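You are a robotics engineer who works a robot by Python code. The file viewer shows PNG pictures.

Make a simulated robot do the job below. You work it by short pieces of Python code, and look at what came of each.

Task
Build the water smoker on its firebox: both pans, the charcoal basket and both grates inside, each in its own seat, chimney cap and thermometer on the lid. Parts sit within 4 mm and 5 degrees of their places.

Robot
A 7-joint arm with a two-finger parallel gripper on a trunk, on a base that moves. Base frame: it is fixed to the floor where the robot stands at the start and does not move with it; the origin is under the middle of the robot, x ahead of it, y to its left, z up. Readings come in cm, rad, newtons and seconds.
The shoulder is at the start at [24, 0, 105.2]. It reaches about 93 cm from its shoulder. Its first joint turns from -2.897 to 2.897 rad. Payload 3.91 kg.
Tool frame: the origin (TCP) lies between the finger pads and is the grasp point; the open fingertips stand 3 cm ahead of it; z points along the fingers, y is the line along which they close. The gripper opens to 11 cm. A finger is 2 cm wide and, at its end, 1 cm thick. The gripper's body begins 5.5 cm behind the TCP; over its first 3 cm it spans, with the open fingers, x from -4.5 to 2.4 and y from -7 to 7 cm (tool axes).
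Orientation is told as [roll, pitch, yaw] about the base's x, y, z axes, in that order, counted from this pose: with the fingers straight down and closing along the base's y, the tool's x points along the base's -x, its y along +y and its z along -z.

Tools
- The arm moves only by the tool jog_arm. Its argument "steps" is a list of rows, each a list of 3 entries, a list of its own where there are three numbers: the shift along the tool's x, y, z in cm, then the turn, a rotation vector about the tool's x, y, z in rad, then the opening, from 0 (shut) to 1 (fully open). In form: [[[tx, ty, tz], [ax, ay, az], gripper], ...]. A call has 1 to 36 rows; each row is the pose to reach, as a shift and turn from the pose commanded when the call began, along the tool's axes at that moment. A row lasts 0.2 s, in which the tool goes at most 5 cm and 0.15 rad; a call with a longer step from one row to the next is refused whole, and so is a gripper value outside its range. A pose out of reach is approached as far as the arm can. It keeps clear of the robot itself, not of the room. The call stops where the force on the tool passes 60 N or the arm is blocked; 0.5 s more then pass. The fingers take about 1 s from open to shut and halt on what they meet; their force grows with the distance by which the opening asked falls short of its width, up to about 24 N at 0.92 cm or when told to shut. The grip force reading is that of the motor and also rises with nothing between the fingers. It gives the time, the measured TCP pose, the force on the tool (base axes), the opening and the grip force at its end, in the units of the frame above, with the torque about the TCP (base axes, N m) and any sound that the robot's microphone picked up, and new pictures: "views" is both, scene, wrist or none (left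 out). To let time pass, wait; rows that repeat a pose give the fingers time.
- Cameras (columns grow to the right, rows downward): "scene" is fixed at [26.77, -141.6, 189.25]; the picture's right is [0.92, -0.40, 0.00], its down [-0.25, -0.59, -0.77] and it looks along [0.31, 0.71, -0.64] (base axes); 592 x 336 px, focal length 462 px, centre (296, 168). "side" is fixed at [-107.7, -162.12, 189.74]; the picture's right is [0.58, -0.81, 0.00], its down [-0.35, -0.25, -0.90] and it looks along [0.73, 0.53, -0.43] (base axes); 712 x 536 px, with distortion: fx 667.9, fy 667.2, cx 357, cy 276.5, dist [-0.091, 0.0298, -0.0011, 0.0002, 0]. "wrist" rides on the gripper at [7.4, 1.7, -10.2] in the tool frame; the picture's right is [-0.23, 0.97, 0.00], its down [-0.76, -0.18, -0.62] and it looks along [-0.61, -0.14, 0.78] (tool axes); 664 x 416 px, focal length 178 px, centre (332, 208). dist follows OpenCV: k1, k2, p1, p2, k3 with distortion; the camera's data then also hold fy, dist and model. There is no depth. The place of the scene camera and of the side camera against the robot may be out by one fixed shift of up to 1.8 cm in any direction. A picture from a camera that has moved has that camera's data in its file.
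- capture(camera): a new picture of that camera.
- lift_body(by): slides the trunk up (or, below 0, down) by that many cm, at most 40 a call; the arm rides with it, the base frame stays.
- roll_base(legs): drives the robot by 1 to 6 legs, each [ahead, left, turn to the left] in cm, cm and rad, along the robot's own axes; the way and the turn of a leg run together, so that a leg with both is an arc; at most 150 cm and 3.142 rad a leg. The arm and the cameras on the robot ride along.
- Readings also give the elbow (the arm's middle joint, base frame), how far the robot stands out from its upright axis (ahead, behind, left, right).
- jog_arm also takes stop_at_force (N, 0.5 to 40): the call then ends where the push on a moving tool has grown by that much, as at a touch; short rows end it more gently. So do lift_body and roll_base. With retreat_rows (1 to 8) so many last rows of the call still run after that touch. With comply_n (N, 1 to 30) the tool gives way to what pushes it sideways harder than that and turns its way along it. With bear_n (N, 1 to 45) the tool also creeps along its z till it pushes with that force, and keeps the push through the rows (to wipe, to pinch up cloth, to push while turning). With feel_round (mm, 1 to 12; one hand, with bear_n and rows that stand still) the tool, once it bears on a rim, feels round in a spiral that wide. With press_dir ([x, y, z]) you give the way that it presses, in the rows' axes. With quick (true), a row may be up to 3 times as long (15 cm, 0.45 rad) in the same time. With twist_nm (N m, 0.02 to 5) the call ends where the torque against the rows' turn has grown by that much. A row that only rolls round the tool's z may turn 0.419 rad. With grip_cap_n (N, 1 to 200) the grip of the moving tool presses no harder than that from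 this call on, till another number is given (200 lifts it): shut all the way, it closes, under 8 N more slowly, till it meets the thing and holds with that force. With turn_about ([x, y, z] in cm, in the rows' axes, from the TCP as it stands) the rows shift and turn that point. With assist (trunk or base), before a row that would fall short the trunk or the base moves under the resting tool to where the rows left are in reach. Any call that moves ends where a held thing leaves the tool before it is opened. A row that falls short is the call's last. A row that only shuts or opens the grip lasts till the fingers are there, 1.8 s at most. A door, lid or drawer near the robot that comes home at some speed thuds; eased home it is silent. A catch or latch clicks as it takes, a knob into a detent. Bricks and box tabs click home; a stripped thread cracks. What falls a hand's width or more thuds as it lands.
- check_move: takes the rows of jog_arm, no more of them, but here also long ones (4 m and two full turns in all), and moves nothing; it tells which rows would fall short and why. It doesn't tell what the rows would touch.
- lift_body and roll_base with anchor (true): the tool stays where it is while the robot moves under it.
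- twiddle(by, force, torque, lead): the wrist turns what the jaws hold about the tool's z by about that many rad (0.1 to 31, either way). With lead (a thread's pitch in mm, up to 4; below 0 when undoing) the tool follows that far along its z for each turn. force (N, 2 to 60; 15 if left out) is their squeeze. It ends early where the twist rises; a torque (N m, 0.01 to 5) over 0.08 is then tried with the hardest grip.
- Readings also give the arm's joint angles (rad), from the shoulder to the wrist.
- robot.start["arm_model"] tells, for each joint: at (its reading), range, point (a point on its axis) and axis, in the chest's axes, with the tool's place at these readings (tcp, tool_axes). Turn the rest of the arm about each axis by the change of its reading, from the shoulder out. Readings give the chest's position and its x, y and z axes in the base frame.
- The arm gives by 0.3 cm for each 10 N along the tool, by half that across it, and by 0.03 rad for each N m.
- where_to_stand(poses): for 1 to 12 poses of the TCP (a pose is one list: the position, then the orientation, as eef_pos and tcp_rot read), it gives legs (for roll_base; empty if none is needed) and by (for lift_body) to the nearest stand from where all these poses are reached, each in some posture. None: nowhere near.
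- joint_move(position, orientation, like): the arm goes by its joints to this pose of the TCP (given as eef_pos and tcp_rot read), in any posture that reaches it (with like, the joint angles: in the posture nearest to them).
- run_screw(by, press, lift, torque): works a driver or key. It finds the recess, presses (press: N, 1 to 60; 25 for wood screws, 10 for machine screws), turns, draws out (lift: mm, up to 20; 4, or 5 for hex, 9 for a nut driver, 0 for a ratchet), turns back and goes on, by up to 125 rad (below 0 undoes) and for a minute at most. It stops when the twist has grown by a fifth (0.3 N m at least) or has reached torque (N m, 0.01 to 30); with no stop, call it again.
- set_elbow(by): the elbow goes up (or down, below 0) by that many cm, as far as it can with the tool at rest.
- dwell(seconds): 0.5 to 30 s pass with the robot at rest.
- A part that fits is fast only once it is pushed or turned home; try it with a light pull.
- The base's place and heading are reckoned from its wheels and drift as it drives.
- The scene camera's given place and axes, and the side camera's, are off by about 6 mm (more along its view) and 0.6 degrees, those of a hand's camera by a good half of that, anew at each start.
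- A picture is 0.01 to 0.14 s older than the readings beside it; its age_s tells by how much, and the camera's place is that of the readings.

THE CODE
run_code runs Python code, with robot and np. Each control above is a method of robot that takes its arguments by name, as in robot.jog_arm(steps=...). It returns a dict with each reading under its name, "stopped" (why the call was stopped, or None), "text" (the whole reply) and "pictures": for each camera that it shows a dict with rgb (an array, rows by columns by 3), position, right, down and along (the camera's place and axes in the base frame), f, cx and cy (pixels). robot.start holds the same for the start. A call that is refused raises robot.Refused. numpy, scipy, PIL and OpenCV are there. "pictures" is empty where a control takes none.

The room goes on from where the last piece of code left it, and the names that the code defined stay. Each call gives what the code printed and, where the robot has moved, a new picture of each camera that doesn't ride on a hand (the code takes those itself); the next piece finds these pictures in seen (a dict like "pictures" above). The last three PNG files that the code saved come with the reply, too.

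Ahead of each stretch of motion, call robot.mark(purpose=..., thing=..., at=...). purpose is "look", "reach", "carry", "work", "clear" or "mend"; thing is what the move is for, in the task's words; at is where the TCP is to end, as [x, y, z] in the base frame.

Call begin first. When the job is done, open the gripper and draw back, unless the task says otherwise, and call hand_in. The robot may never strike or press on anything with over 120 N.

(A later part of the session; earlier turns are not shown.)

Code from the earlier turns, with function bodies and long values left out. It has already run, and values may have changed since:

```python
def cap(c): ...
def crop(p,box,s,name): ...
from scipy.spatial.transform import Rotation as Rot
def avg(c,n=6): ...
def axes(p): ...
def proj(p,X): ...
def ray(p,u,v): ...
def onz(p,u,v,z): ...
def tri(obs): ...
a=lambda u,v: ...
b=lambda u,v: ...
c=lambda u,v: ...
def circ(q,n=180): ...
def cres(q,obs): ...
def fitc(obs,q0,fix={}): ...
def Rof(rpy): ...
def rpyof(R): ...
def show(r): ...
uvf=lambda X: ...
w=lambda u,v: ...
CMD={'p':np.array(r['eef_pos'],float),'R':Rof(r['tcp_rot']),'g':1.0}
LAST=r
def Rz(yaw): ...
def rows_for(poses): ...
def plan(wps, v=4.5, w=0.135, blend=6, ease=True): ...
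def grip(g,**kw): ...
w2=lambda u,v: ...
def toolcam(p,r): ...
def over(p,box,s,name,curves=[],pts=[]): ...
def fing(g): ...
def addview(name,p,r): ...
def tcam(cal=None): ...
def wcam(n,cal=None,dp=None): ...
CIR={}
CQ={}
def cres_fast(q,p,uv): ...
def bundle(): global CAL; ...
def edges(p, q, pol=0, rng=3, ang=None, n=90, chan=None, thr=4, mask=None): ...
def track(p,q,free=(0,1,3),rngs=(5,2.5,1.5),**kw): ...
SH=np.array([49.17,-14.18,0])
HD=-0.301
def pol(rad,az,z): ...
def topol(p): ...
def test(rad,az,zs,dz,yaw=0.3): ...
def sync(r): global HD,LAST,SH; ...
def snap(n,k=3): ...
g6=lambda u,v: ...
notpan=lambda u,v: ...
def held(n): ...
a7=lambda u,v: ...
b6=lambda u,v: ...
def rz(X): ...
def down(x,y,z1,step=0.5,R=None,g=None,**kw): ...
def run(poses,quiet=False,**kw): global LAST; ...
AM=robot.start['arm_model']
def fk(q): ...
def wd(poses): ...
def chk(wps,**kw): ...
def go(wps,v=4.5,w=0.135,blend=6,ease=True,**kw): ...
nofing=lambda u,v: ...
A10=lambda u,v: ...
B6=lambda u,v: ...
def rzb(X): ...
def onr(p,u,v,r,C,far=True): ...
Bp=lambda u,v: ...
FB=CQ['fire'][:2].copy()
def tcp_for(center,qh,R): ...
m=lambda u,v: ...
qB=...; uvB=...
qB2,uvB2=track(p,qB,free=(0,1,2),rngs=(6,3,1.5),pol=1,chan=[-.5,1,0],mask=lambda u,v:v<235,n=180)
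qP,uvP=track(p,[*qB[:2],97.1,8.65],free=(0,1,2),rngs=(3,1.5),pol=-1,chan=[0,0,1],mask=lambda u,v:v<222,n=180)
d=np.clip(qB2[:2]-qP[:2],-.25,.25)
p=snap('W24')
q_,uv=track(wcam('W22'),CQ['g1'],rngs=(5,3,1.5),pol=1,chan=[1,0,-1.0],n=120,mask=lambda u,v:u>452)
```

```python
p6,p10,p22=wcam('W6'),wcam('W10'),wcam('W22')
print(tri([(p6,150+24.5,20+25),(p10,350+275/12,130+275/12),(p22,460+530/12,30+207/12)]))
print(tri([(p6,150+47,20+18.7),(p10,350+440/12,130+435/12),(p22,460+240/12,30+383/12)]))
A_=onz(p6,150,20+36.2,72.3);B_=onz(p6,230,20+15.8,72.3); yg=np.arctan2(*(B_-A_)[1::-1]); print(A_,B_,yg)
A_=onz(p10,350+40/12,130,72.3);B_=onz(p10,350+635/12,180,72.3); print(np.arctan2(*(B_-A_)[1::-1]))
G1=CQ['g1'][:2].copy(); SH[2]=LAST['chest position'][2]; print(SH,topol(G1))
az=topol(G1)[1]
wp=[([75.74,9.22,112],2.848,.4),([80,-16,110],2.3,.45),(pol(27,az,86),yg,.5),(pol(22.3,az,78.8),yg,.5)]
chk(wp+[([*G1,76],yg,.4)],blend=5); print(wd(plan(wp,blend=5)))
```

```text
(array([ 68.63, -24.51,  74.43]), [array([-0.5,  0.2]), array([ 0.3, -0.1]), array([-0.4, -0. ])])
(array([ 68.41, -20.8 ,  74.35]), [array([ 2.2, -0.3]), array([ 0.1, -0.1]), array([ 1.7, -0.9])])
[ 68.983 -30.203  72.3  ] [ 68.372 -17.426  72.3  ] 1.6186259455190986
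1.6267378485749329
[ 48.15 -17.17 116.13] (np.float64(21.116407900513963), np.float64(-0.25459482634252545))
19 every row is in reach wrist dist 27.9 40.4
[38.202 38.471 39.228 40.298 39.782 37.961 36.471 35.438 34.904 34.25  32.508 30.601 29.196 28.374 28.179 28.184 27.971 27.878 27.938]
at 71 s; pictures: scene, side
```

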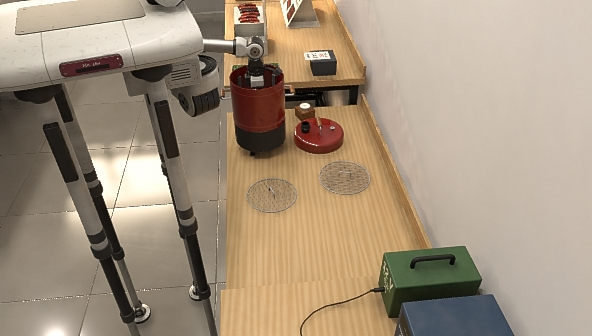

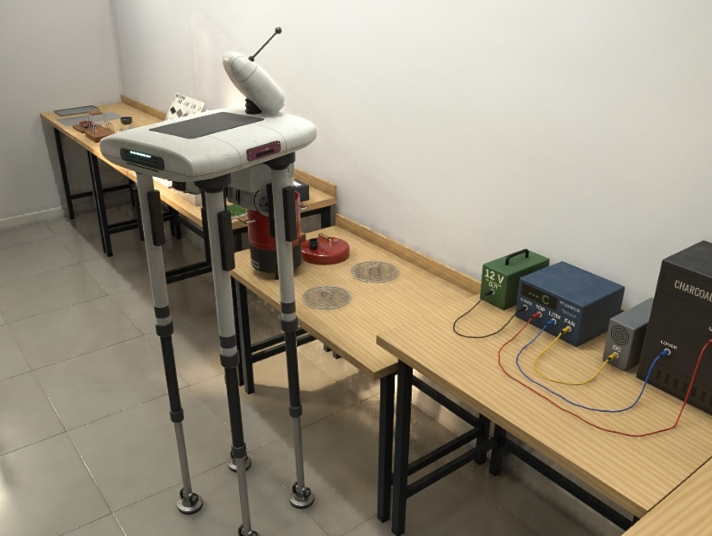

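```python
TA=np.array(AM['tool_axes']).T
def fkw(q):
    T=np.eye(4); pts=[];axs=[]
    for i in range(7):
        pt=np.array(AM['point'][i]); ax=np.array(AM['axis'][i]); pts.append((T@np.r_[pt,1])[:3]); axs.append(T[:3,:3]@ax)
        R=Rot.from_rotvec(ax*(q[i]-AM['at'][i])).as_matrix(); M=np.eye(4); M[:3,:3]=R; M[:3,3]=pt-R@pt; T=T@M
    Rc=Rot.from_rotvec([0,0,HD]).as_matrix(); c0=np.array(LAST['chest position'])
    return np.array(pts)@Rc.T+c0,np.array(axs)@Rc.T,Rc@(T@np.r_[AM['tcp'],1])[:3]+c0,Rc@T[:3,:3]@TA
def jac(q):
    pts,axs,t,R=fkw(q); return np.r_[np.cross(axs,t-pts).T/30,axs.T],pts,t,R
def ik(q,p,R,ez=None):
    q=np.array(q,float)
    for _ in range(12):
        J,pts,t,Rq=jac(q); e=np.r_[(p-t)/30,Rot.from_matrix(R@Rq.T).as_rotvec()]
        if ez is not None:
            _,axs,_,_=fkw(q); Je=np.r_[np.cross(axs[:3],pts[3]-pts[:3])[:,2]/30,0,0,0,0]; J=np.r_[J,[Je]]; e=np.r_[e,np.clip(ez-pts[3][2],-3,3)/30]
        q+=J.T@np.linalg.solve(J@J.T+1e-4*np.eye(len(e)),e)
    return q
def clear(pts,top=104.3):
    seg=np.r_[np.linspace(pts[1],pts[3],15),np.linspace(pts[3],pts[5],15),np.linspace(pts[4],pts[5],10)]
    dr=np.maximum(0,np.linalg.norm(seg[:,:2]-FB,axis=1)-10.6); dz=np.maximum(0,seg[:,2]-top); return np.hypot(dr,dz).min()
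def sim(q,poses,pr=True,top=104.3):
    for p_,R,g in poses:
        q=ik(q,p_,R); pts=fkw(q)[0]
        if pr: print(p_.round(1),'elbow',pts[3].round(1),'clear',clear(pts,top).round(1),q.round(2))
    return q
lin=lambda a,b,y0,y1,n=15:[(np.array(a)+(np.array(b)-a)*t,Rz(y0+(y1-y0)*t),0) for t in np.linspace(0,1,n)]
print('test',sim([0.356,1.592,2.012,1.578,1.55,1.127,-1.635],lin([72.6,-64.6,79.5],[73,-63,92],2.84,2.84)+lin([73,-63,92],[80,-24,115],2.84,2.84)+lin([80,-24,115],[75.8,9.1,110],2.84,2.84),False),'real -1.885 1.82 1.288 2.14 1.208 1.665')
print('test',sim([-0.698,1.587,1.669,2.562,1.637,1.506,0.262],lin([70.7,-32.1,93.5],[57.8,-42.25,86.3],1.01,1.26),False),'real -0.11 1.377 1.874 2.524 1.927 1.559')
q_=sim(LAST['joint angles'],plan(wp+[([*G1,76],yg,.4)],blend=5))
```

```text
test [-1.8    1.573  1.159  2.14   1.338  1.914 -0.087] real -1.885 1.82 1.288 2.14 1.208 1.665
test [-0.114  1.383  1.865  2.529  1.918  1.559 -0.571] real -0.11 1.377 1.874 2.524 1.927 1.559
[75.7  9.2 97. ] elbow [ 40.7  18.  119.9] clear 13.2 [-1.88  1.68  1.58  2.22  1.49  1.5  -0.05]
[ 75.7   9.2 100.6] elbow [ 40.6  17.8 121.7] clear 16.8 [-1.89  1.72  1.5   2.21  1.41  1.54 -0.04]
[ 75.7   9.2 105. ] elbow [ 40.5  17.4 123.8] clear 20.7 [-1.89  1.77  1.4   2.19  1.31  1.59 -0.03]
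[ 75.8   8.8 109.4] elbow [ 40.8  16.9 125.9] clear 24.3 [-1.89  1.82  1.3   2.15  1.22  1.65 -0.02]
[ 76.4   5.3 111.6] elbow [ 42.5  16.8 127.3] clear 26.0 [-1.84  1.85  1.24  2.18  1.15  1.67 -0.04]
[ 77.1   0.9 111.3] elbow [ 45.   16.9 127.8] clear 25.8 [-1.77  1.87  1.23  2.24  1.13  1.64 -0.08]
[ 77.9  -3.5 111. ] elbow [ 48.1  16.9 128.4] clear 25.8 [-1.68  1.89  1.22  2.29  1.11  1.61 -0.12]
[ 78.6  -7.9 110.6] elbow [ 51.8  16.4 129.2] clear 25.0 [-1.57  1.91  1.22  2.32  1.09  1.58 -0.16]
[ 79.3 -12.2 110.2] elbow [ 55.9  15.3 129.9] clear 24.1 [-1.44  1.93  1.24  2.33  1.09  1.55 -0.19]
[ 79.4 -16.1 108.1] elbow [ 59.7  14.3 129.8] clear 23.0 [-1.33  1.93  1.29  2.37  1.13  1.5  -0.2 ]
[ 78.6 -18.  104.2] elbow [ 62.   13.9 128.3] clear 21.7 [-1.26  1.9   1.39  2.43  1.22  1.44 -0.18]
[ 77.6 -19.4 100.1] elbow [ 64.   13.6 126.6] clear 19.4 [-1.2   1.86  1.51  2.48  1.34  1.38 -0.15]
[ 76.6 -20.8  96. ] elbow [ 66.3  12.9 124.8] clear 16.5 [-1.14  1.82  1.64  2.52  1.48  1.33 -0.13]
[ 75.6 -22.2  91.9] elbow [ 68.8  11.8 122.6] clear 13.6 [-1.06  1.77  1.78  2.54  1.63  1.29 -0.12]
[ 74.5 -23.4  87.7] elbow [ 71.   10.6 120.2] clear 10.6 [-0.98  1.72  1.92  2.54  1.78  1.25 -0.11]
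[ 72.7 -23.7  83.7] elbow [ 72.1   9.9 117.5] clear 7.4 [-0.94  1.66  2.06  2.54  1.94  1.23 -0.13]
[ 70.5 -23.2  79.9] elbow [ 72.   10.  114.8] clear 4.2 [-0.94  1.59  2.21  2.54  2.11  1.21 -0.18]
[ 69.1 -22.8  77.4] elbow [ 71.7  10.1 112.8] clear 2.2 [-0.94  1.54  2.3   2.53  2.22  1.2  -0.21]
[ 68.5 -22.7  76. ] elbow [ 71.6  10.  111.7] clear 1.1 [-0.94  1.52  2.34  2.52  2.27  1.2  -0.22]
at 71 s; pictures: none, as the robot has not moved
```

```python
wpA=[([75.74,9.22,112],2.848,.4),([80,-16,110],2.3,.45),([76.8,-22,94],1.8,.48)]
qA=sim(LAST['joint angles'],plan(wpA,blend=5),False); print(fkw(qA)[0][3],clear(fkw(qA)[0]))
rest=lin([76.8,-22,94],pol(26.5,az,86),1.8,yg,4)+lin(pol(26.5,az,86),pol(22.3,az,78.8),yg,yg,4)+lin(pol(22.3,az,78.8),[*G1,76],yg,yg,2)
for dz in (6,9,12):
    q_=ik(qA,np.array([76.8,-22,94]),Rz(1.8),ez=fkw(qA)[0][3][2]+dz); print(dz,q_.round(2)); q_=sim(q_,rest,False); print('  end',q_.round(2),fkw(q_)[0][3],clear(fkw(q_)[0]))
```

```text
[ 68.251  11.962 123.544] 15.148072965285055
6 [-1.04  1.97  1.78  2.51  1.48  1.13 -0.07]
  end [-0.84  1.62  2.39  2.52  2.26  1.09 -0.32] [ 74.315   7.769 115.197] 3.553953682032771
9 [-1.02  2.07  1.82  2.51  1.44  1.03 -0.06]
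  end [-0.78  1.67  2.42  2.52  2.27  1.03 -0.38] [ 75.649   6.292 116.996] 4.913699501124425
12 [-0.98  2.17  1.87  2.51  1.4   0.93 -0.04]
  end [-0.72  1.72  2.45  2.52  2.27  0.97 -0.44] [ 76.905   4.59  118.778] 6.4178938605152664
at 71 s; pictures: none, as the robot has not moved
```

```python
for M in (pol(28,az,89),pol(26.8,az,86)):
    wpA=[([75.74,9.22,112],2.848,.4),([80,-16,110],2.3,.45),(M,yg,.48)]
    qA=sim(LAST['joint angles'],plan(wpA,blend=5),False); print(M,fkw(qA)[0][3],clear(fkw(qA)[0]))
    rest=lin(M,pol(22.3,az,78.8),yg,yg,6)+lin(pol(22.3,az,78.8),[*G1,76],yg,yg,2)
    for dz in (9,11,13):
        q_=ik(qA,M,Rz(yg),ez=fkw(qA)[0][3][2]+dz); print(dz,q_.round(2)); q_=sim(q_,rest,False); print('  end',q_.round(2),fkw(q_)[0][3],clear(fkw(q_)[0]))
```

```text
[ 75.19  -24.438  89.   ] [ 71.818   9.777 120.736] 11.851526818127333
9 [-0.84  2.    2.    2.52  1.65  0.98 -0.09]
  end [-0.77  1.68  2.42  2.52  2.27  1.02 -0.39] [ 75.855   6.035 117.283] 5.145309784957101
11 [-0.81  2.06  2.03  2.52  1.63  0.91 -0.09]
  end [-0.73  1.71  2.45  2.52  2.27  0.98 -0.43] [ 76.723   4.858 118.514] 6.18598966590406
13 [-0.77  2.13  2.08  2.52  1.61  0.84 -0.1 ]
  end [-0.68  1.75  2.47  2.52  2.28  0.93 -0.48] [ 77.552   3.561 119.738] 7.2917374531664105
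[ 74.031 -24.127  86.   ] [ 72.093   9.781 118.943] 9.400096601314255
9 [-0.8   1.95  2.11  2.53  1.78  0.95 -0.17]
  end [-0.76  1.68  2.43  2.52  2.27  1.01 -0.4 ] [ 76.026   5.817 117.521] 5.340948307227231
11 [-0.76  2.02  2.15  2.53  1.77  0.88 -0.19]
  end [-0.72  1.72  2.45  2.52  2.27  0.97 -0.44] [ 76.923   4.562 118.805] 6.441630793393831
13 [-0.71  2.08  2.2   2.53  1.76  0.8  -0.21]
  end [-0.67  1.76  2.48  2.52  2.28  0.92 -0.49] [ 77.776   3.178 120.078] 7.610930479116866
at 71 s; pictures: none, as the robot has not moved
```

```python
robot.mark(purpose='clear',thing='water pan',at=[75.7,9.2,110])
grip(0.27,quiet=True)
M=pol(28,az,89)
robot.mark(purpose='reach',thing='lower grate',at=[*G1,76])
r=go([([75.74,9.22,112],2.848,.3),([80,-16,110],2.3,.45),(M,yg,.48)],blend=4)
print(clear(fkw(r['joint angles'])[0]))
by=float(np.clip(133.7-r['elbow'][2],0,15))
if by>1:
    r=robot.set_elbow(by=by); LAST=r; print(r['text'])
p=snap('W25'); crop(p,(0,0,664,416),2,'b.png')
q_=sim(r['joint angles'],lin(M,pol(22.3,az,78.8),yg,yg,6)+lin(pol(22.3,az,78.8),[*G1,76],yg,yg,2))
```

```text
16 every row is in reach wrist dist 28.6 40.5
16 rows; cmd [ 75.19  -24.438  89.   ] [0.    0.    1.619]
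t: 75.2 | eef_pos: [75.08, -24.46, 89.13] | tcp_rot: [0.002, -0.003, 1.617] | ft_force: [0.2, -0.4, 0.0] | wrist_torque: [0.01, -0.03, 0.01] | finger_gap: 5.25 | gripper_force: 0.1 | joint angles: [-0.96, 1.702, 1.855, 2.524, 1.726, 1.304, -0.049] | elbow: [71.63, 10.27, 119.8] | joints allow a turn about the tool's z of: [2.967, -2.967] | trunk travel left (down, up): [-67.6, 0.7]
11.411925448601103
t: 76.5
eef_pos: [75.04, -24.49, 89.21]
tcp_rot: [0.002, -0.003, 1.621]
ft_force: [0.1, -0.1, 0.2]
wrist_torque: [-0.01, 0.04, -0.01]
finger_gap: 5.25
gripper_force: 0.2
joint angles: [-0.775, 2.133, 2.07, 2.525, 1.599, 0.841, -0.098]
elbow: [72.84, 2.53, 133.99]
trunk travel left (down, up): [-67.6, 0.7]
robot x, y, heading: [24.32, -16.79, -0.008]
stands out: [56.6, 34.0, 34.0, 34.0]
chest position: [38.13, -17.11, 116.16]
chest axes: [[1.0, -0.0054, 0.0002], [0.0054, 1.0, 0.0003], [-0.0002, -0.0003, 1.0]]
W25 read [ 75.04 -24.49  89.21] cam-derived [ 75.106 -24.298  89.17 ] [ 0.002 -0.003  1.621] [ 0.002 -0.     1.622]
[ 75.2 -24.4  89. ] elbow [ 73.    2.4 133.7] clear 19.2 [-0.77  2.13  2.08  2.52  1.61  0.84 -0.1 ]
[ 74.1 -24.1  87. ] elbow [ 74.1   2.3 132.1] clear 17.6 [-0.74  2.08  2.15  2.53  1.72  0.83 -0.18]
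[ 73.  -23.8  84.9] elbow [ 75.1   2.4 130.2] clear 15.9 [-0.72  2.03  2.22  2.55  1.84  0.84 -0.26]
[ 71.9 -23.6  82.9] elbow [ 76.    2.6 128. ] clear 14.1 [-0.71  1.97  2.28  2.55  1.95  0.86 -0.33]
[ 70.8 -23.3  80.8] elbow [ 76.7   3.  125.6] clear 12.1 [-0.7   1.9   2.34  2.55  2.06  0.88 -0.38]
[ 69.7 -23.   78.8] elbow [ 77.1   3.3 123. ] clear 10.1 [-0.69  1.83  2.4   2.54  2.16  0.91 -0.43]
[ 69.7 -23.   78.8] elbow [ 77.1   3.3 123. ] clear 10.1 [-0.69  1.83  2.4   2.54  2.16  0.91 -0.43]
[ 68.5 -22.7  76. ] elbow [ 77.5   3.6 119.7] clear 7.2 [-0.69  1.75  2.47  2.52  2.28  0.94 -0.47]
at 76 s; pictures: scene, side, b.png
```

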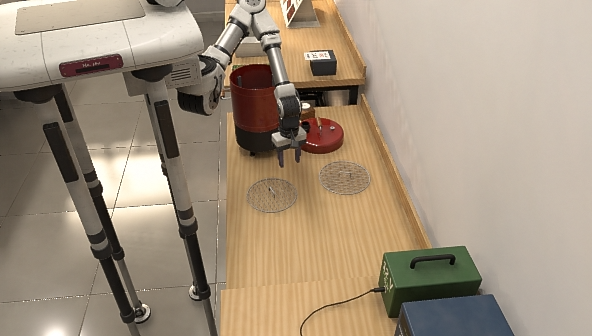

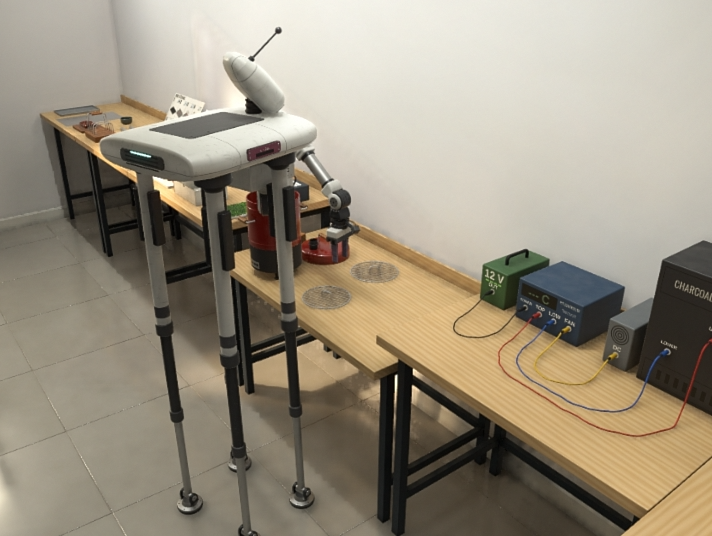

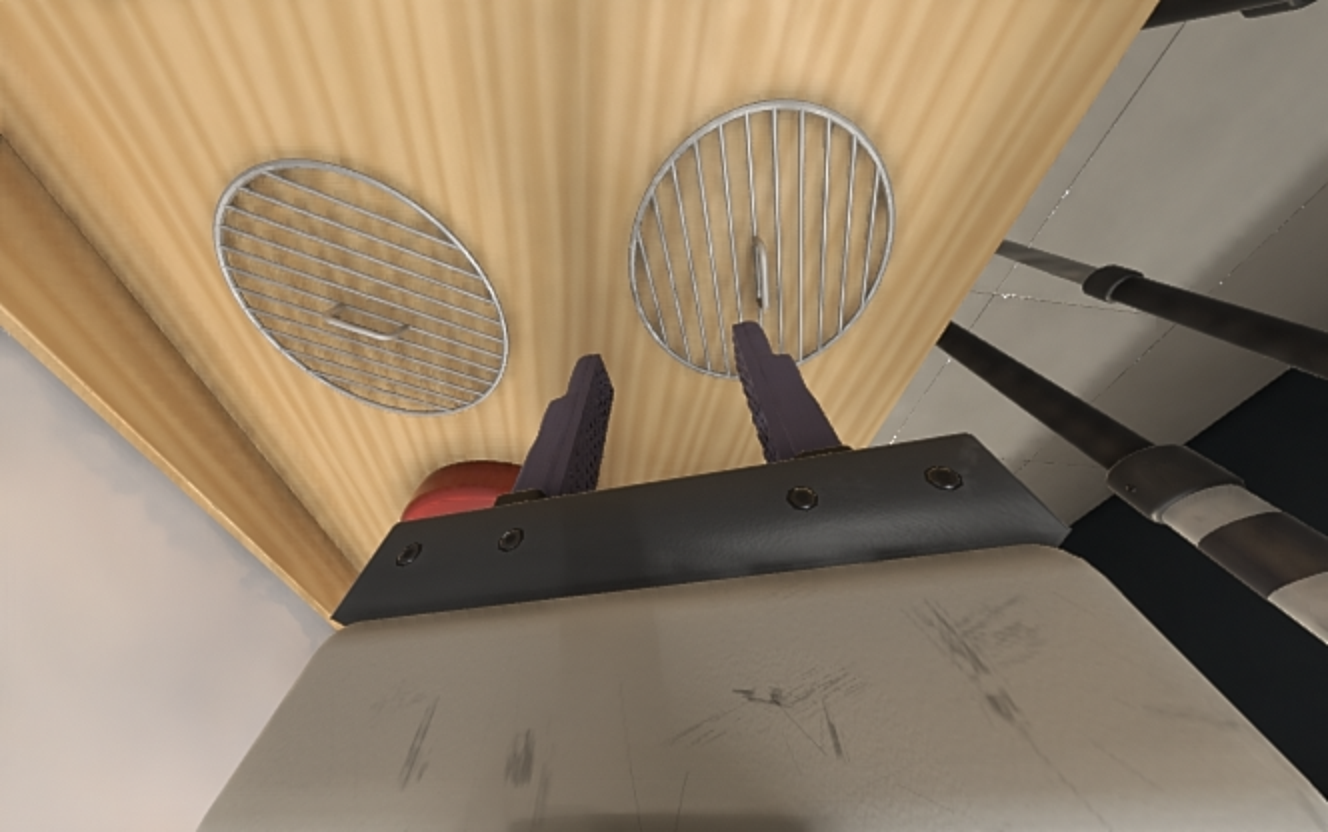

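```python
for k in('g1','g2'):
    q_,uv=track(p,CQ[k],rngs=(4,2,1.5),pol=1,chan=[1,0,-1.0],n=120,mask=lambda u,v:not(360<u<405 and v>160)); CIR[k]['W25']=uv
r=go([(pol(24.7,az,82),yg,.48)],v=3,quiet=True); print(r['elbow'],r['joint angles'],r['eef_pos'])
rest=[(pol(22.2,az,78.6),yg,.46),([G1[0]+.1,G1[1],75.9],yg,.36)]
q_=sim(r['joint angles'],plan(rest,v=2,blend=2)); c_=clear(fkw(q_)[0])
if c_>6.6:
    r=go(rest,v=2,blend=2); print(clear(fkw(r['joint angles'])[0]))
p=snap('W26'); crop(p,(0,0,664,416),2,'b.png')
crop(avg('scene',2),(200,20,360,220),5,'a.png')
```

```text
track [ 68.554 -22.652  72.235   9.404] 103 / 103 rms 0.12
 track [ 98.257 -24.419  72.117  10.115] 120 / 120 rms 0.21
5 every row is in reach wrist dist 28.2 28.6
[74.83, 6.49, 122.17] [-0.817, 1.803, 2.197, 2.539, 1.976, 1.033, -0.244] [71.91, -23.64, 82.1]
[ 71.6 -23.5  81.5] elbow [ 74.6   6.7 121.7] clear 9.5 [-0.82  1.79  2.22  2.54  2.01  1.03 -0.25]
[ 70.8 -23.3  80.4] elbow [ 74.7   6.8 120.6] clear 8.4 [-0.82  1.76  2.26  2.54  2.06  1.04 -0.28]
[ 69.9 -23.   79. ] elbow [ 74.8   7.  119.1] clear 6.9 [-0.81  1.72  2.31  2.54  2.13  1.05 -0.31]
[ 69.2 -22.8  77.5] elbow [ 74.9   7.  117.6] clear 5.5 [-0.81  1.68  2.36  2.53  2.2   1.05 -0.33]
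[ 68.8 -22.7  76.4] elbow [ 74.9   7.1 116.5] clear 4.6 [-0.81  1.66  2.39  2.52  2.24  1.06 -0.34]
[ 68.6 -22.7  75.9] elbow [ 74.9   7.1 116. ] clear 4.2 [-0.81  1.64  2.4   2.51  2.26  1.06 -0.34]
W26 read [ 71.91 -23.64  82.1 ] cam-derived [ 72.051 -23.697  82.056] [ 0.002 -0.003  1.621] [0.001 0.    1.62 ]
at 78 s; pictures: scene, side, b.png, a.png
```

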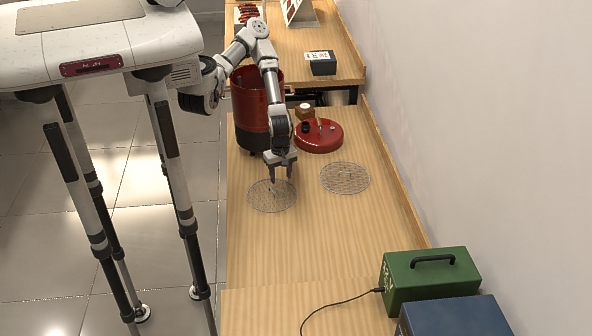

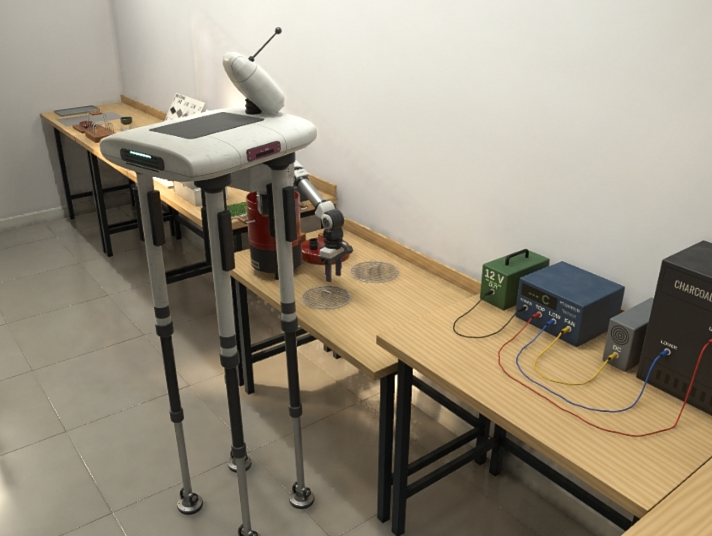

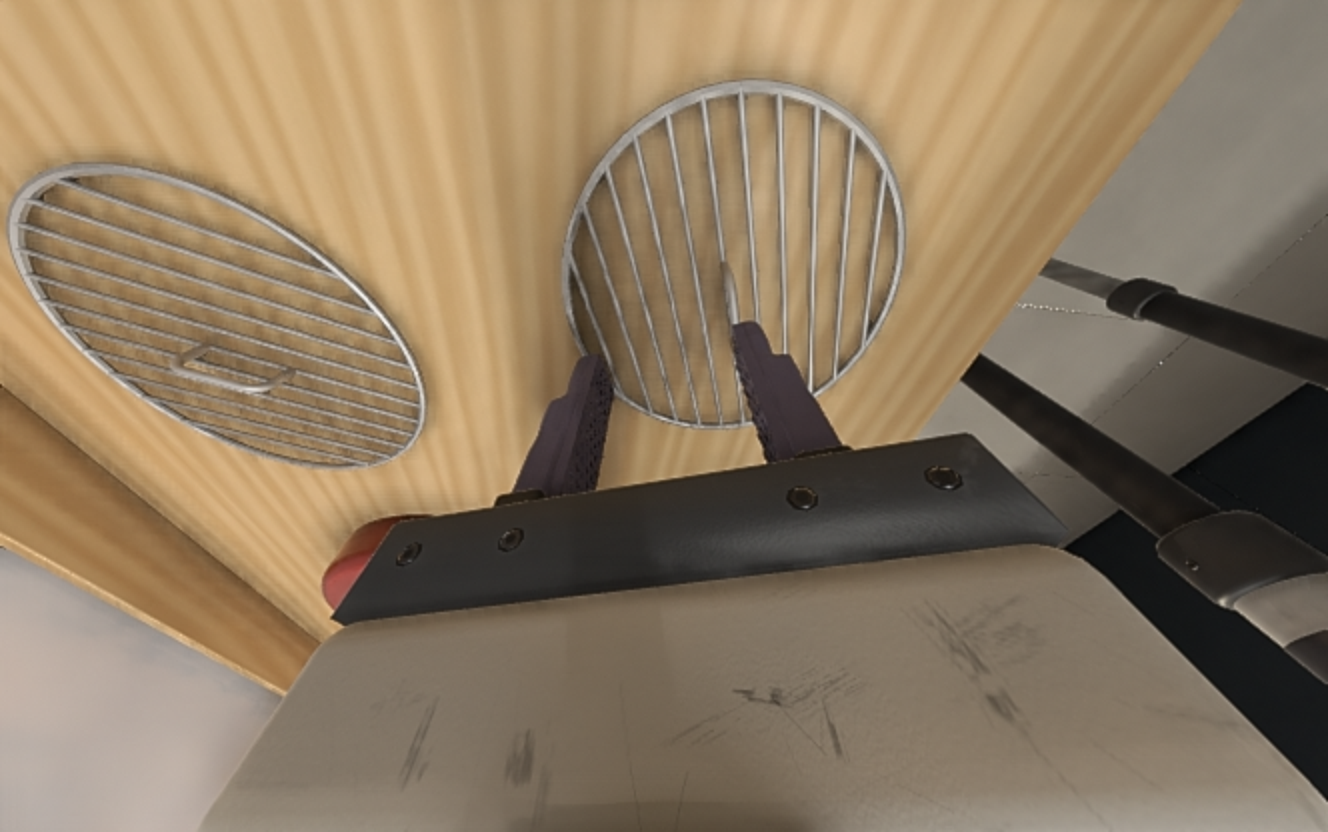

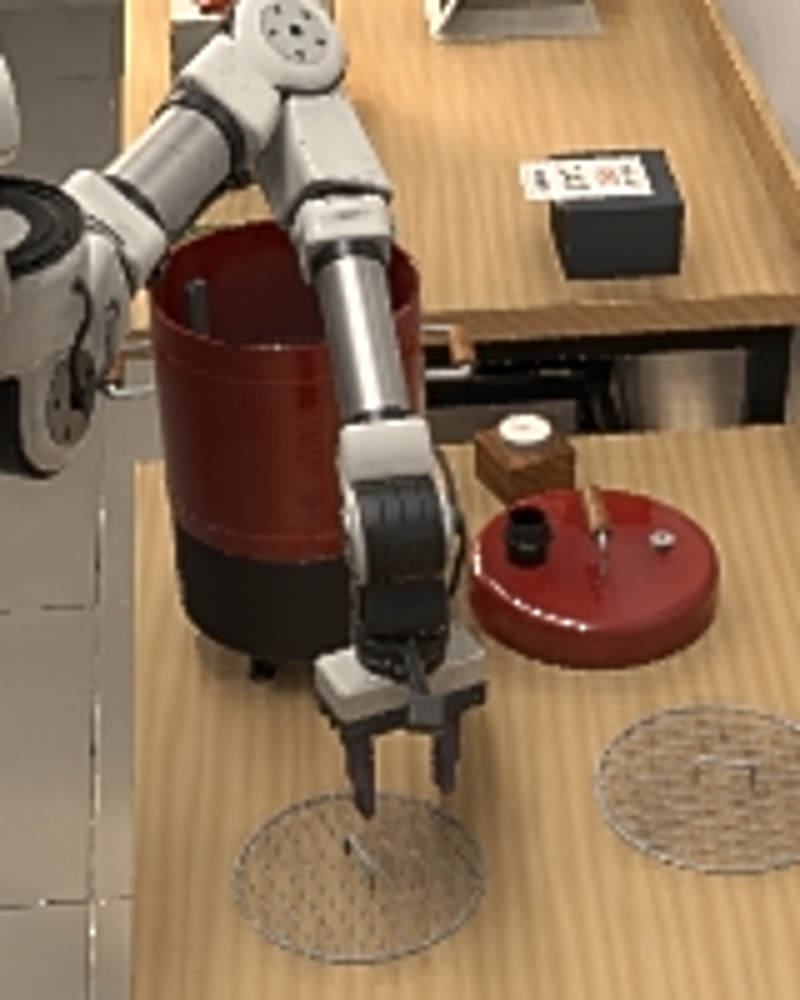

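```python
r=robot.set_elbow(by=10); LAST=r; print(r['elbow'],r['joint angles'],r['eef_pos'])
ps=[(pol(22.6,az,79.3),Rz(yg),.47),(np.array([G1[0]+.2,G1[1]-.03,77.1]),Rz(yg),.42),(np.array([G1[0],G1[1],76.1]),Rz(yg),.36)]
print(robot.check_move(steps=rows_for(ps))['text'])
q_=sim(r['joint angles'],ps)
if clear(fkw(q_)[0])>8.5:
    r=run(ps); print(clear(fkw(r['joint angles'])[0]))
p=snap('W27'); crop(p,(0,0,664,416),2,'b.png')
crop(avg('side',2),(200,130,400,330),5,'a.png')
```

```text
[77.56, -4.21, 132.46] [-0.494, 2.119, 2.461, 2.539, 2.007, 0.635, -0.485] [71.91, -23.68, 82.13]
every row is in reach
[ 70.  -23.   79.3] elbow [ 79.   -2.7 128.3] clear 14.6 [-0.51  2.    2.51  2.55  2.19  0.71 -0.59]
[ 68.7 -22.7  77.1] elbow [ 79.7  -1.8 125. ] clear 12.3 [-0.52  1.91  2.56  2.54  2.3   0.77 -0.64]
[ 68.5 -22.7  76.1] elbow [ 79.9  -1.6 123.8] clear 11.5 [-0.52  1.87  2.57  2.52  2.33  0.79 -0.65]
3 rows; cmd [ 68.542 -22.652  76.1  ] [0.    0.    1.619]
t: 80.0 | eef_pos: [68.54, -22.61, 76.23] | tcp_rot: [0.005, -0.003, 1.618] | ft_force: [-0.3, 0.1, 0.2] | wrist_torque: [0.01, 0.01, -0.02] | finger_gap: 3.94 | gripper_force: 0.0 | joint angles: [-0.672, 1.759, 2.475, 2.522, 2.274, 0.929, -0.483] | elbow: [77.7, 3.28, 120.07] | joints allow a turn about the tool's z of: [3.491, -3.665] | trunk travel left (down, up): [-67.6, 0.7]
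7.573774738218326
W27 read [ 68.54 -22.61  76.23] cam-derived [ 68.467 -22.618  76.161] [ 0.005 -0.003  1.618] [ 0.005 -0.001  1.617]
at 80 s; pictures: scene, side, b.png, a.png
```

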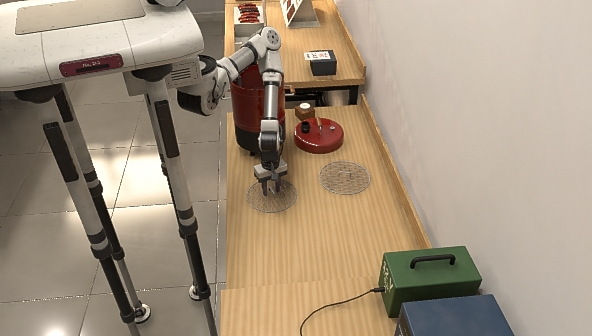

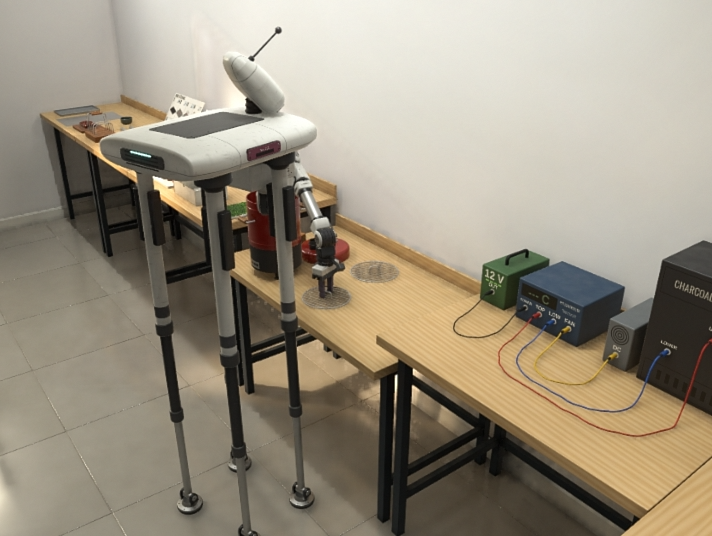

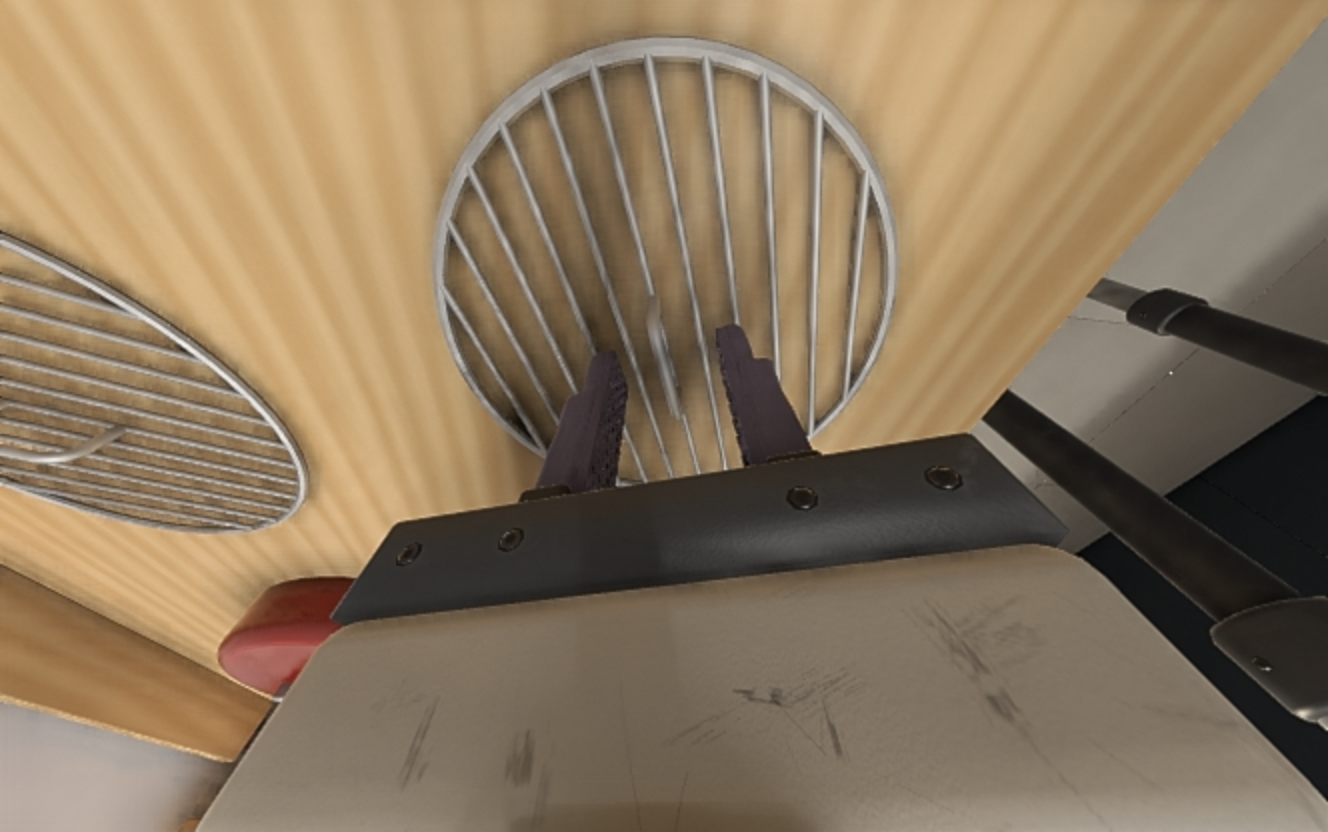

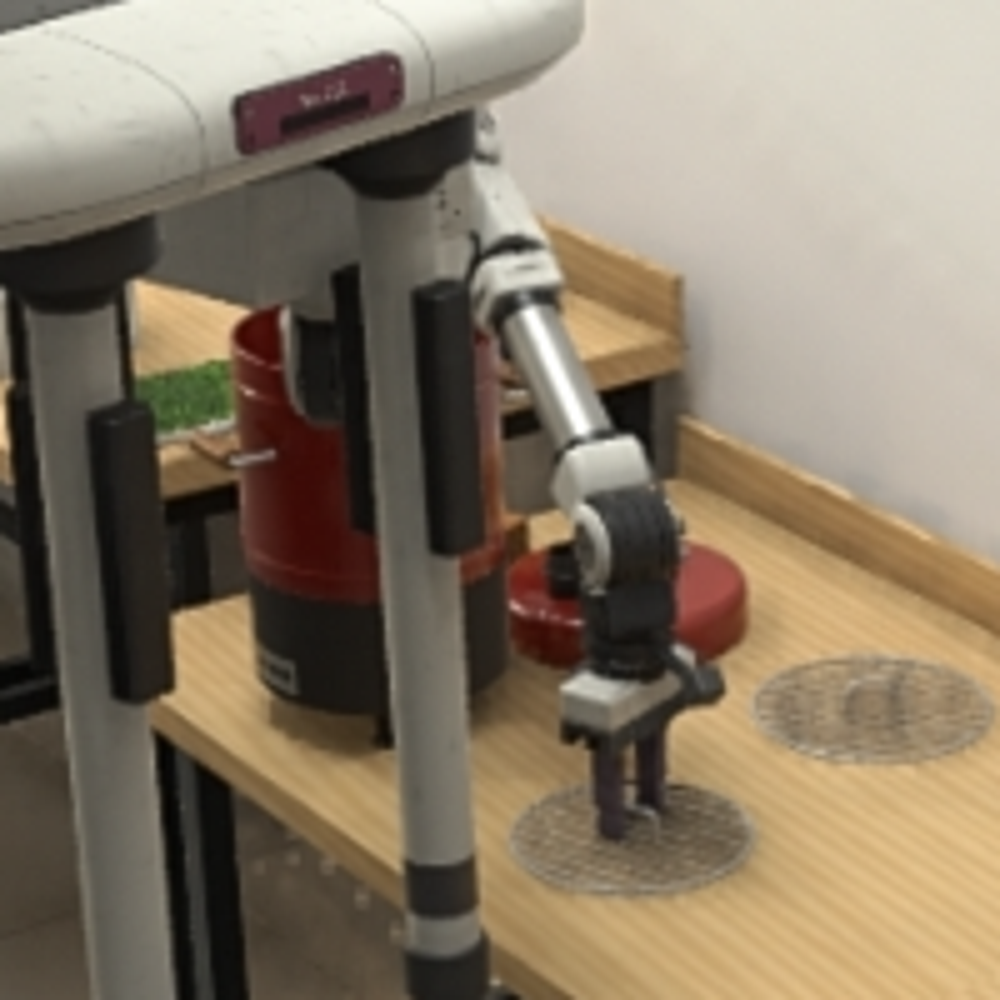

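```python
r=grip(0)
p=snap('W28'); h=held('W28'); qh,uvh=track(h,[0,0,-3.9,9.42],free=(0,1,2),pol=1,chan=[1,0,-1],mask=lambda u,v:v<200)
BB=CQ['top'][:2].copy(); T=tcp_for([*BB,103],qh,Rz(1.279)); print(T)
robot.mark(purpose='carry',thing='lower grate',at=[*BB,99.5])
wp=[(pol(23.3,az,80),yg,0),(pol(28,az,87),yg,0),([79,-21,100],1.5,0),([79.5,-15,112],1.4,0),([T[0],T[1],112],1.279,0),(T,1.279,0)]
assert chk(wp,v=4,blend=4)
ps=plan(wp,v=4,blend=4)
r=run(ps)
p=snap('W29'); crop(p,(0,0,664,416),2,'b.png')
```

```text
1 rows; cmd [ 68.542 -22.652  76.1  ] [0.    0.    1.619]
t: 81.0 | eef_pos: [68.51, -22.6, 76.19] | tcp_rot: [0.003, -0.005, 1.617] | ft_force: [0.7, 1.0, -0.1] | mean force: [-0.38, 0.22, 0.1] | wrist_torque: [0.01, 0.0, 0.04] | finger_gap: 0.41 | gripper_force: 23.3 | joint angles: [-0.67, 1.758, 2.477, 2.522, 2.276, 0.929, -0.485] | elbow: [77.7, 3.28, 120.07] | joints allow a turn about the tool's z of: [3.491, -3.665] | trunk travel left (down, up): [-67.6, 0.7]
W28 read [ 68.51 -22.6   76.19] cam-derived [ 68.443 -22.611  76.125] [ 0.003 -0.005  1.617] [ 0.004 -0.002  1.618]
 track [ 0.037  0.021 -3.92   9.42 ] 54 / 54 rms 0.14
[ 75.723   9.201 106.92 ]
19 every row is in reach wrist dist 28.1 40.9
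19 rows; cmd [ 75.723   9.201 106.92 ] [0.    0.    1.279]
t: 85.3 | eef_pos: [75.68, 9.23, 106.96] | tcp_rot: [0.0, -0.003, 1.274] | ft_force: [0.2, -0.3, -1.5] | wrist_torque: [-0.02, 0.01, -0.03] | finger_gap: 0.41 | gripper_force: 24.2 | joint angles: [-1.881, 1.731, 1.33, 2.171, 1.302, 1.674, 1.539] | elbow: [41.04, 17.75, 122.56] | joints allow a turn about the tool's z of: [1.396, -1.571] | trunk travel left (down, up): [-67.6, 0.7]
W29 read [ 75.68   9.23 106.96] cam-derived [ 75.754   9.386 106.898] [ 0.    -0.003  1.274] [-0.     0.     1.274]
at 85 s; pictures: scene, side, b.png
```

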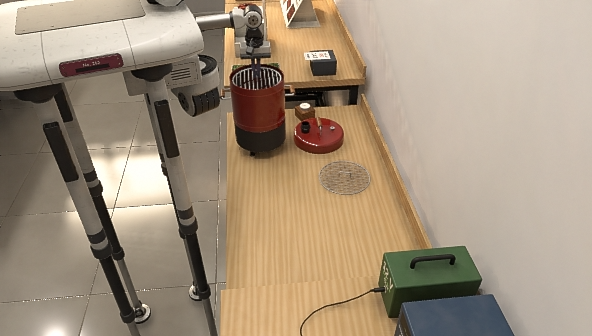

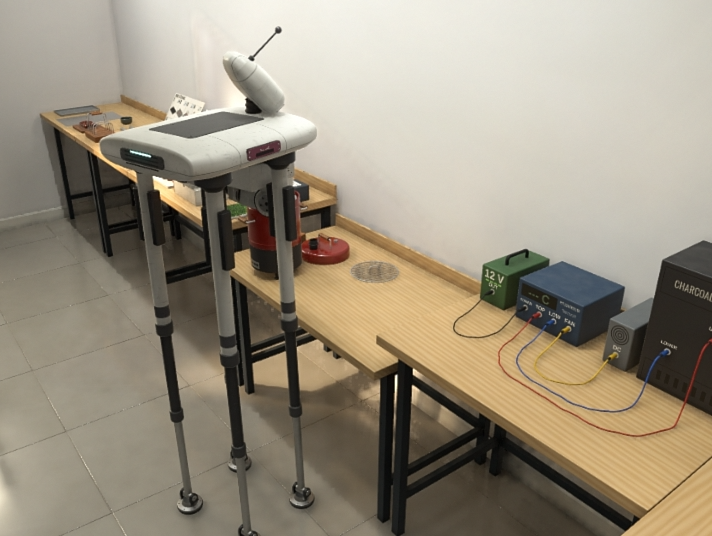

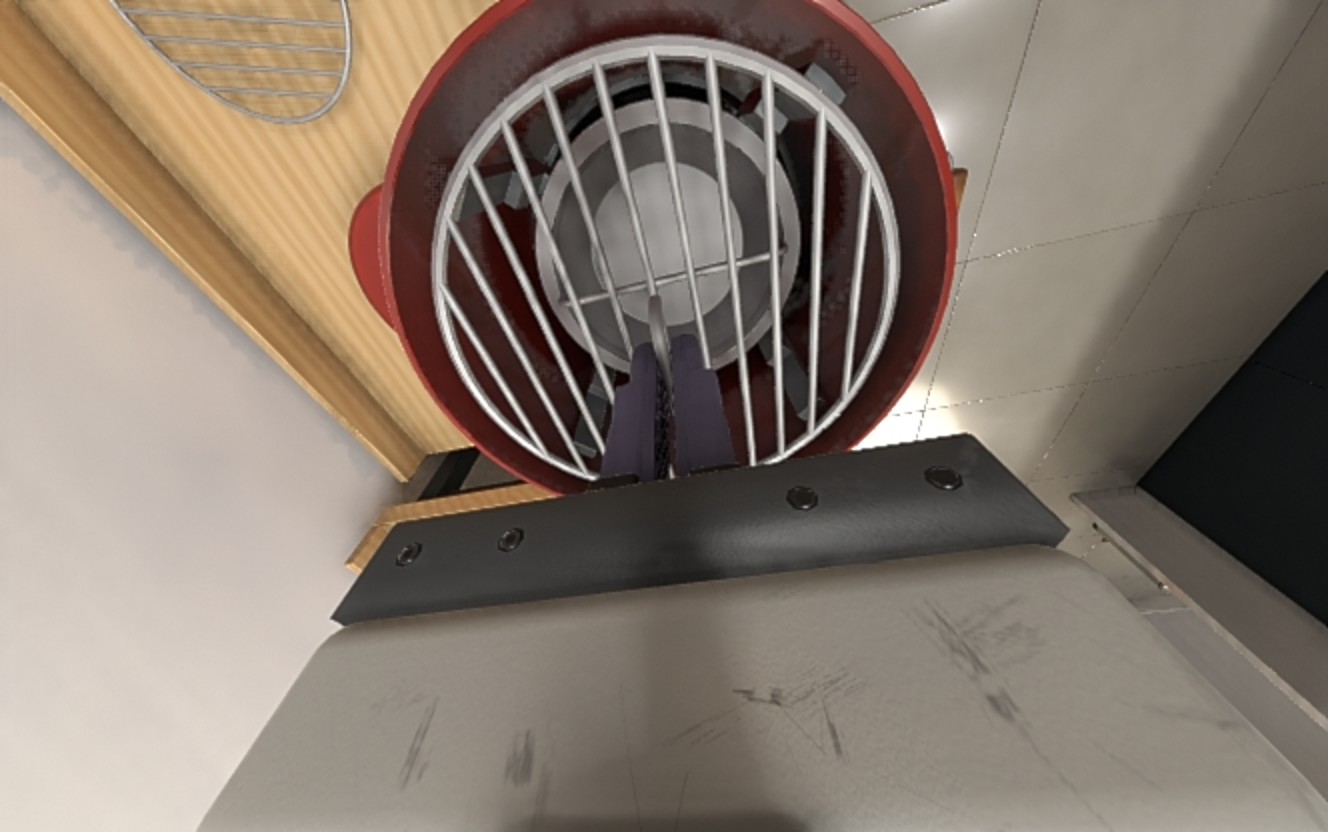

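```python
mb=lambda u,v:v<215 and not(u<205 and 85<v<175) and not(u>468 and 70<v<110)
qB,uvB=track(p,[*BB,104.3,10.45],free=(0,1,2),rngs=(3,1.5),pol=1,chan=[-.5,1,0],mask=mb,n=180)
qG,uvG=track(p,[*BB,103,9.42],free=(0,1,2),rngs=(3,1.5),pol=-1,chan=[0,1,0],mask=lambda u,v:v<222,n=180)
qW,uvW=track(p,[*BB,92.1,8.65],free=(0,1,2),rngs=(3,1.5),pol=-1,chan=[0,1,0],mask=lambda u,v:not(295<u<370 and v>165),n=180)
CIR['top']['W29']=uvB
over(p,(180,0,490,255),4,'a.png',[proj(p,circ(x)) for x in(qB,qG,qW)])
```

```text
track [ 75.676   9.137 104.221  10.45 ] 64 / 64 rms 0.14
 track [ 75.816   9.244 103.01    9.42 ] 118 / 127 rms 0.32
 track [75.576  9.269 92.186  8.65 ] 118 / 121 rms 0.2
at 85 s; pictures: a.png
```

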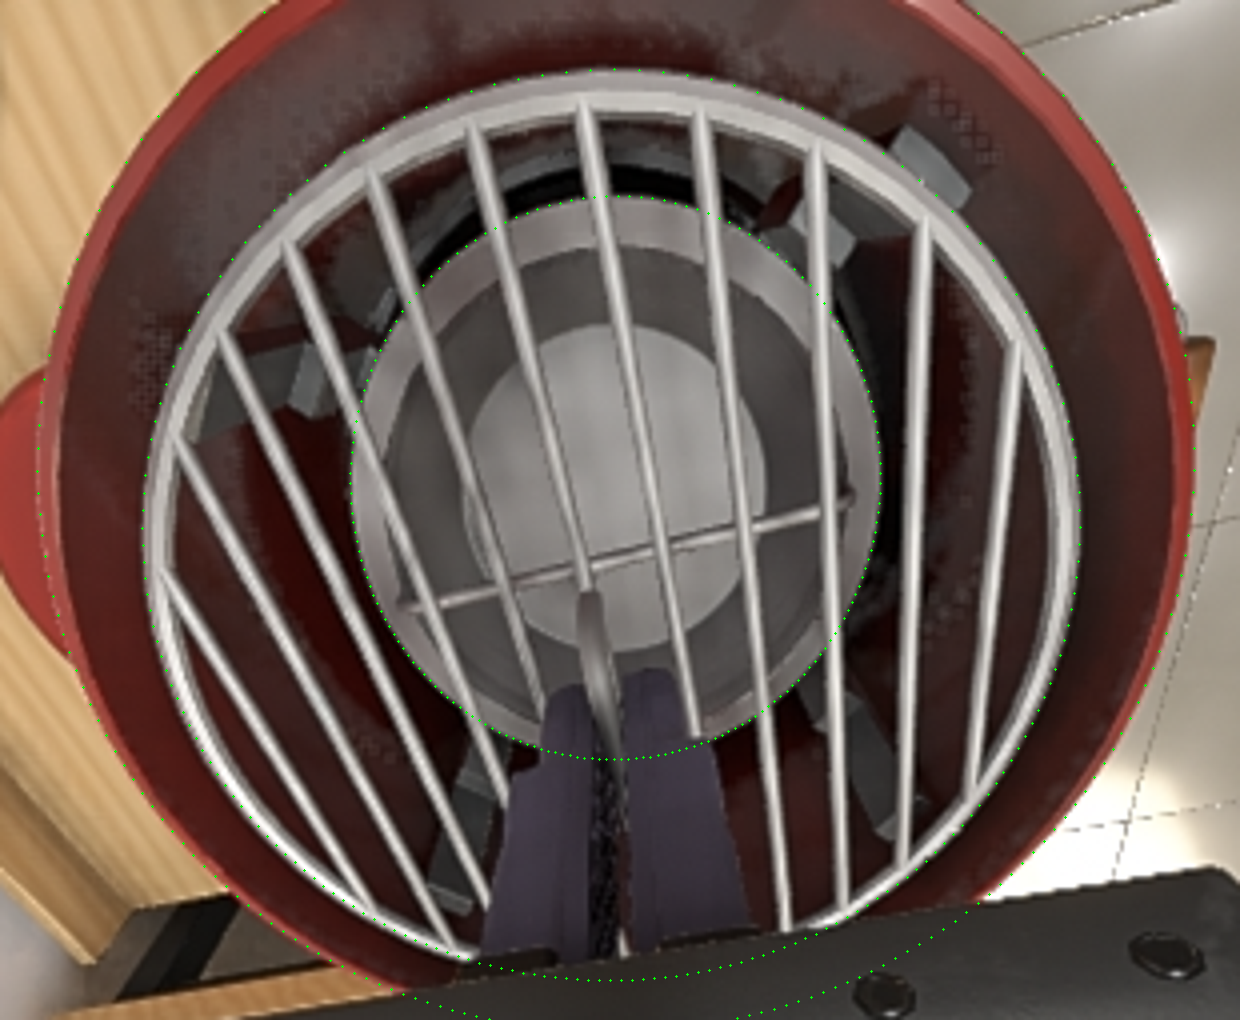

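```python
CIR['wseat']={'W29':uvW}; CQ['wseat']=qW
r=down(*(CMD['p'][:2]+[-0.10,-0.12]),98.8,stop_at_force=3)
p=snap('W30'); crop(p,(0,0,664,416),2,'b.png')
```

```text
17 rows; cmd [75.623  9.081 99.38 ] [0.    0.    1.279]
t: 89.4 | eef_pos: [75.67, 9.25, 99.38] | tcp_rot: [0.0, -0.001, 1.274] | ft_force: [0.2, -0.5, -0.2] | wrist_torque: [0.04, -0.02, 0.0] | finger_gap: 0.41 | gripper_force: 24.1 | joint angles: [-1.885, 1.646, 1.499, 2.22, 1.468, 1.581, 1.524] | elbow: [40.26, 18.09, 118.99] | joints allow a turn about the tool's z of: [1.396, -4.538] | trunk travel left (down, up): [-67.7, 0.6] | stopped in row 17: the force on the tool changed by as much as was asked; the commanded pose now lies on the row's line, as far along as the tool got
W30 read [75.67  9.25 99.38] cam-derived [75.743  9.228 99.416] [ 0.    -0.001  1.274] [-0.001  0.001  1.273]
at 89 s; pictures: scene, side, b.png
```

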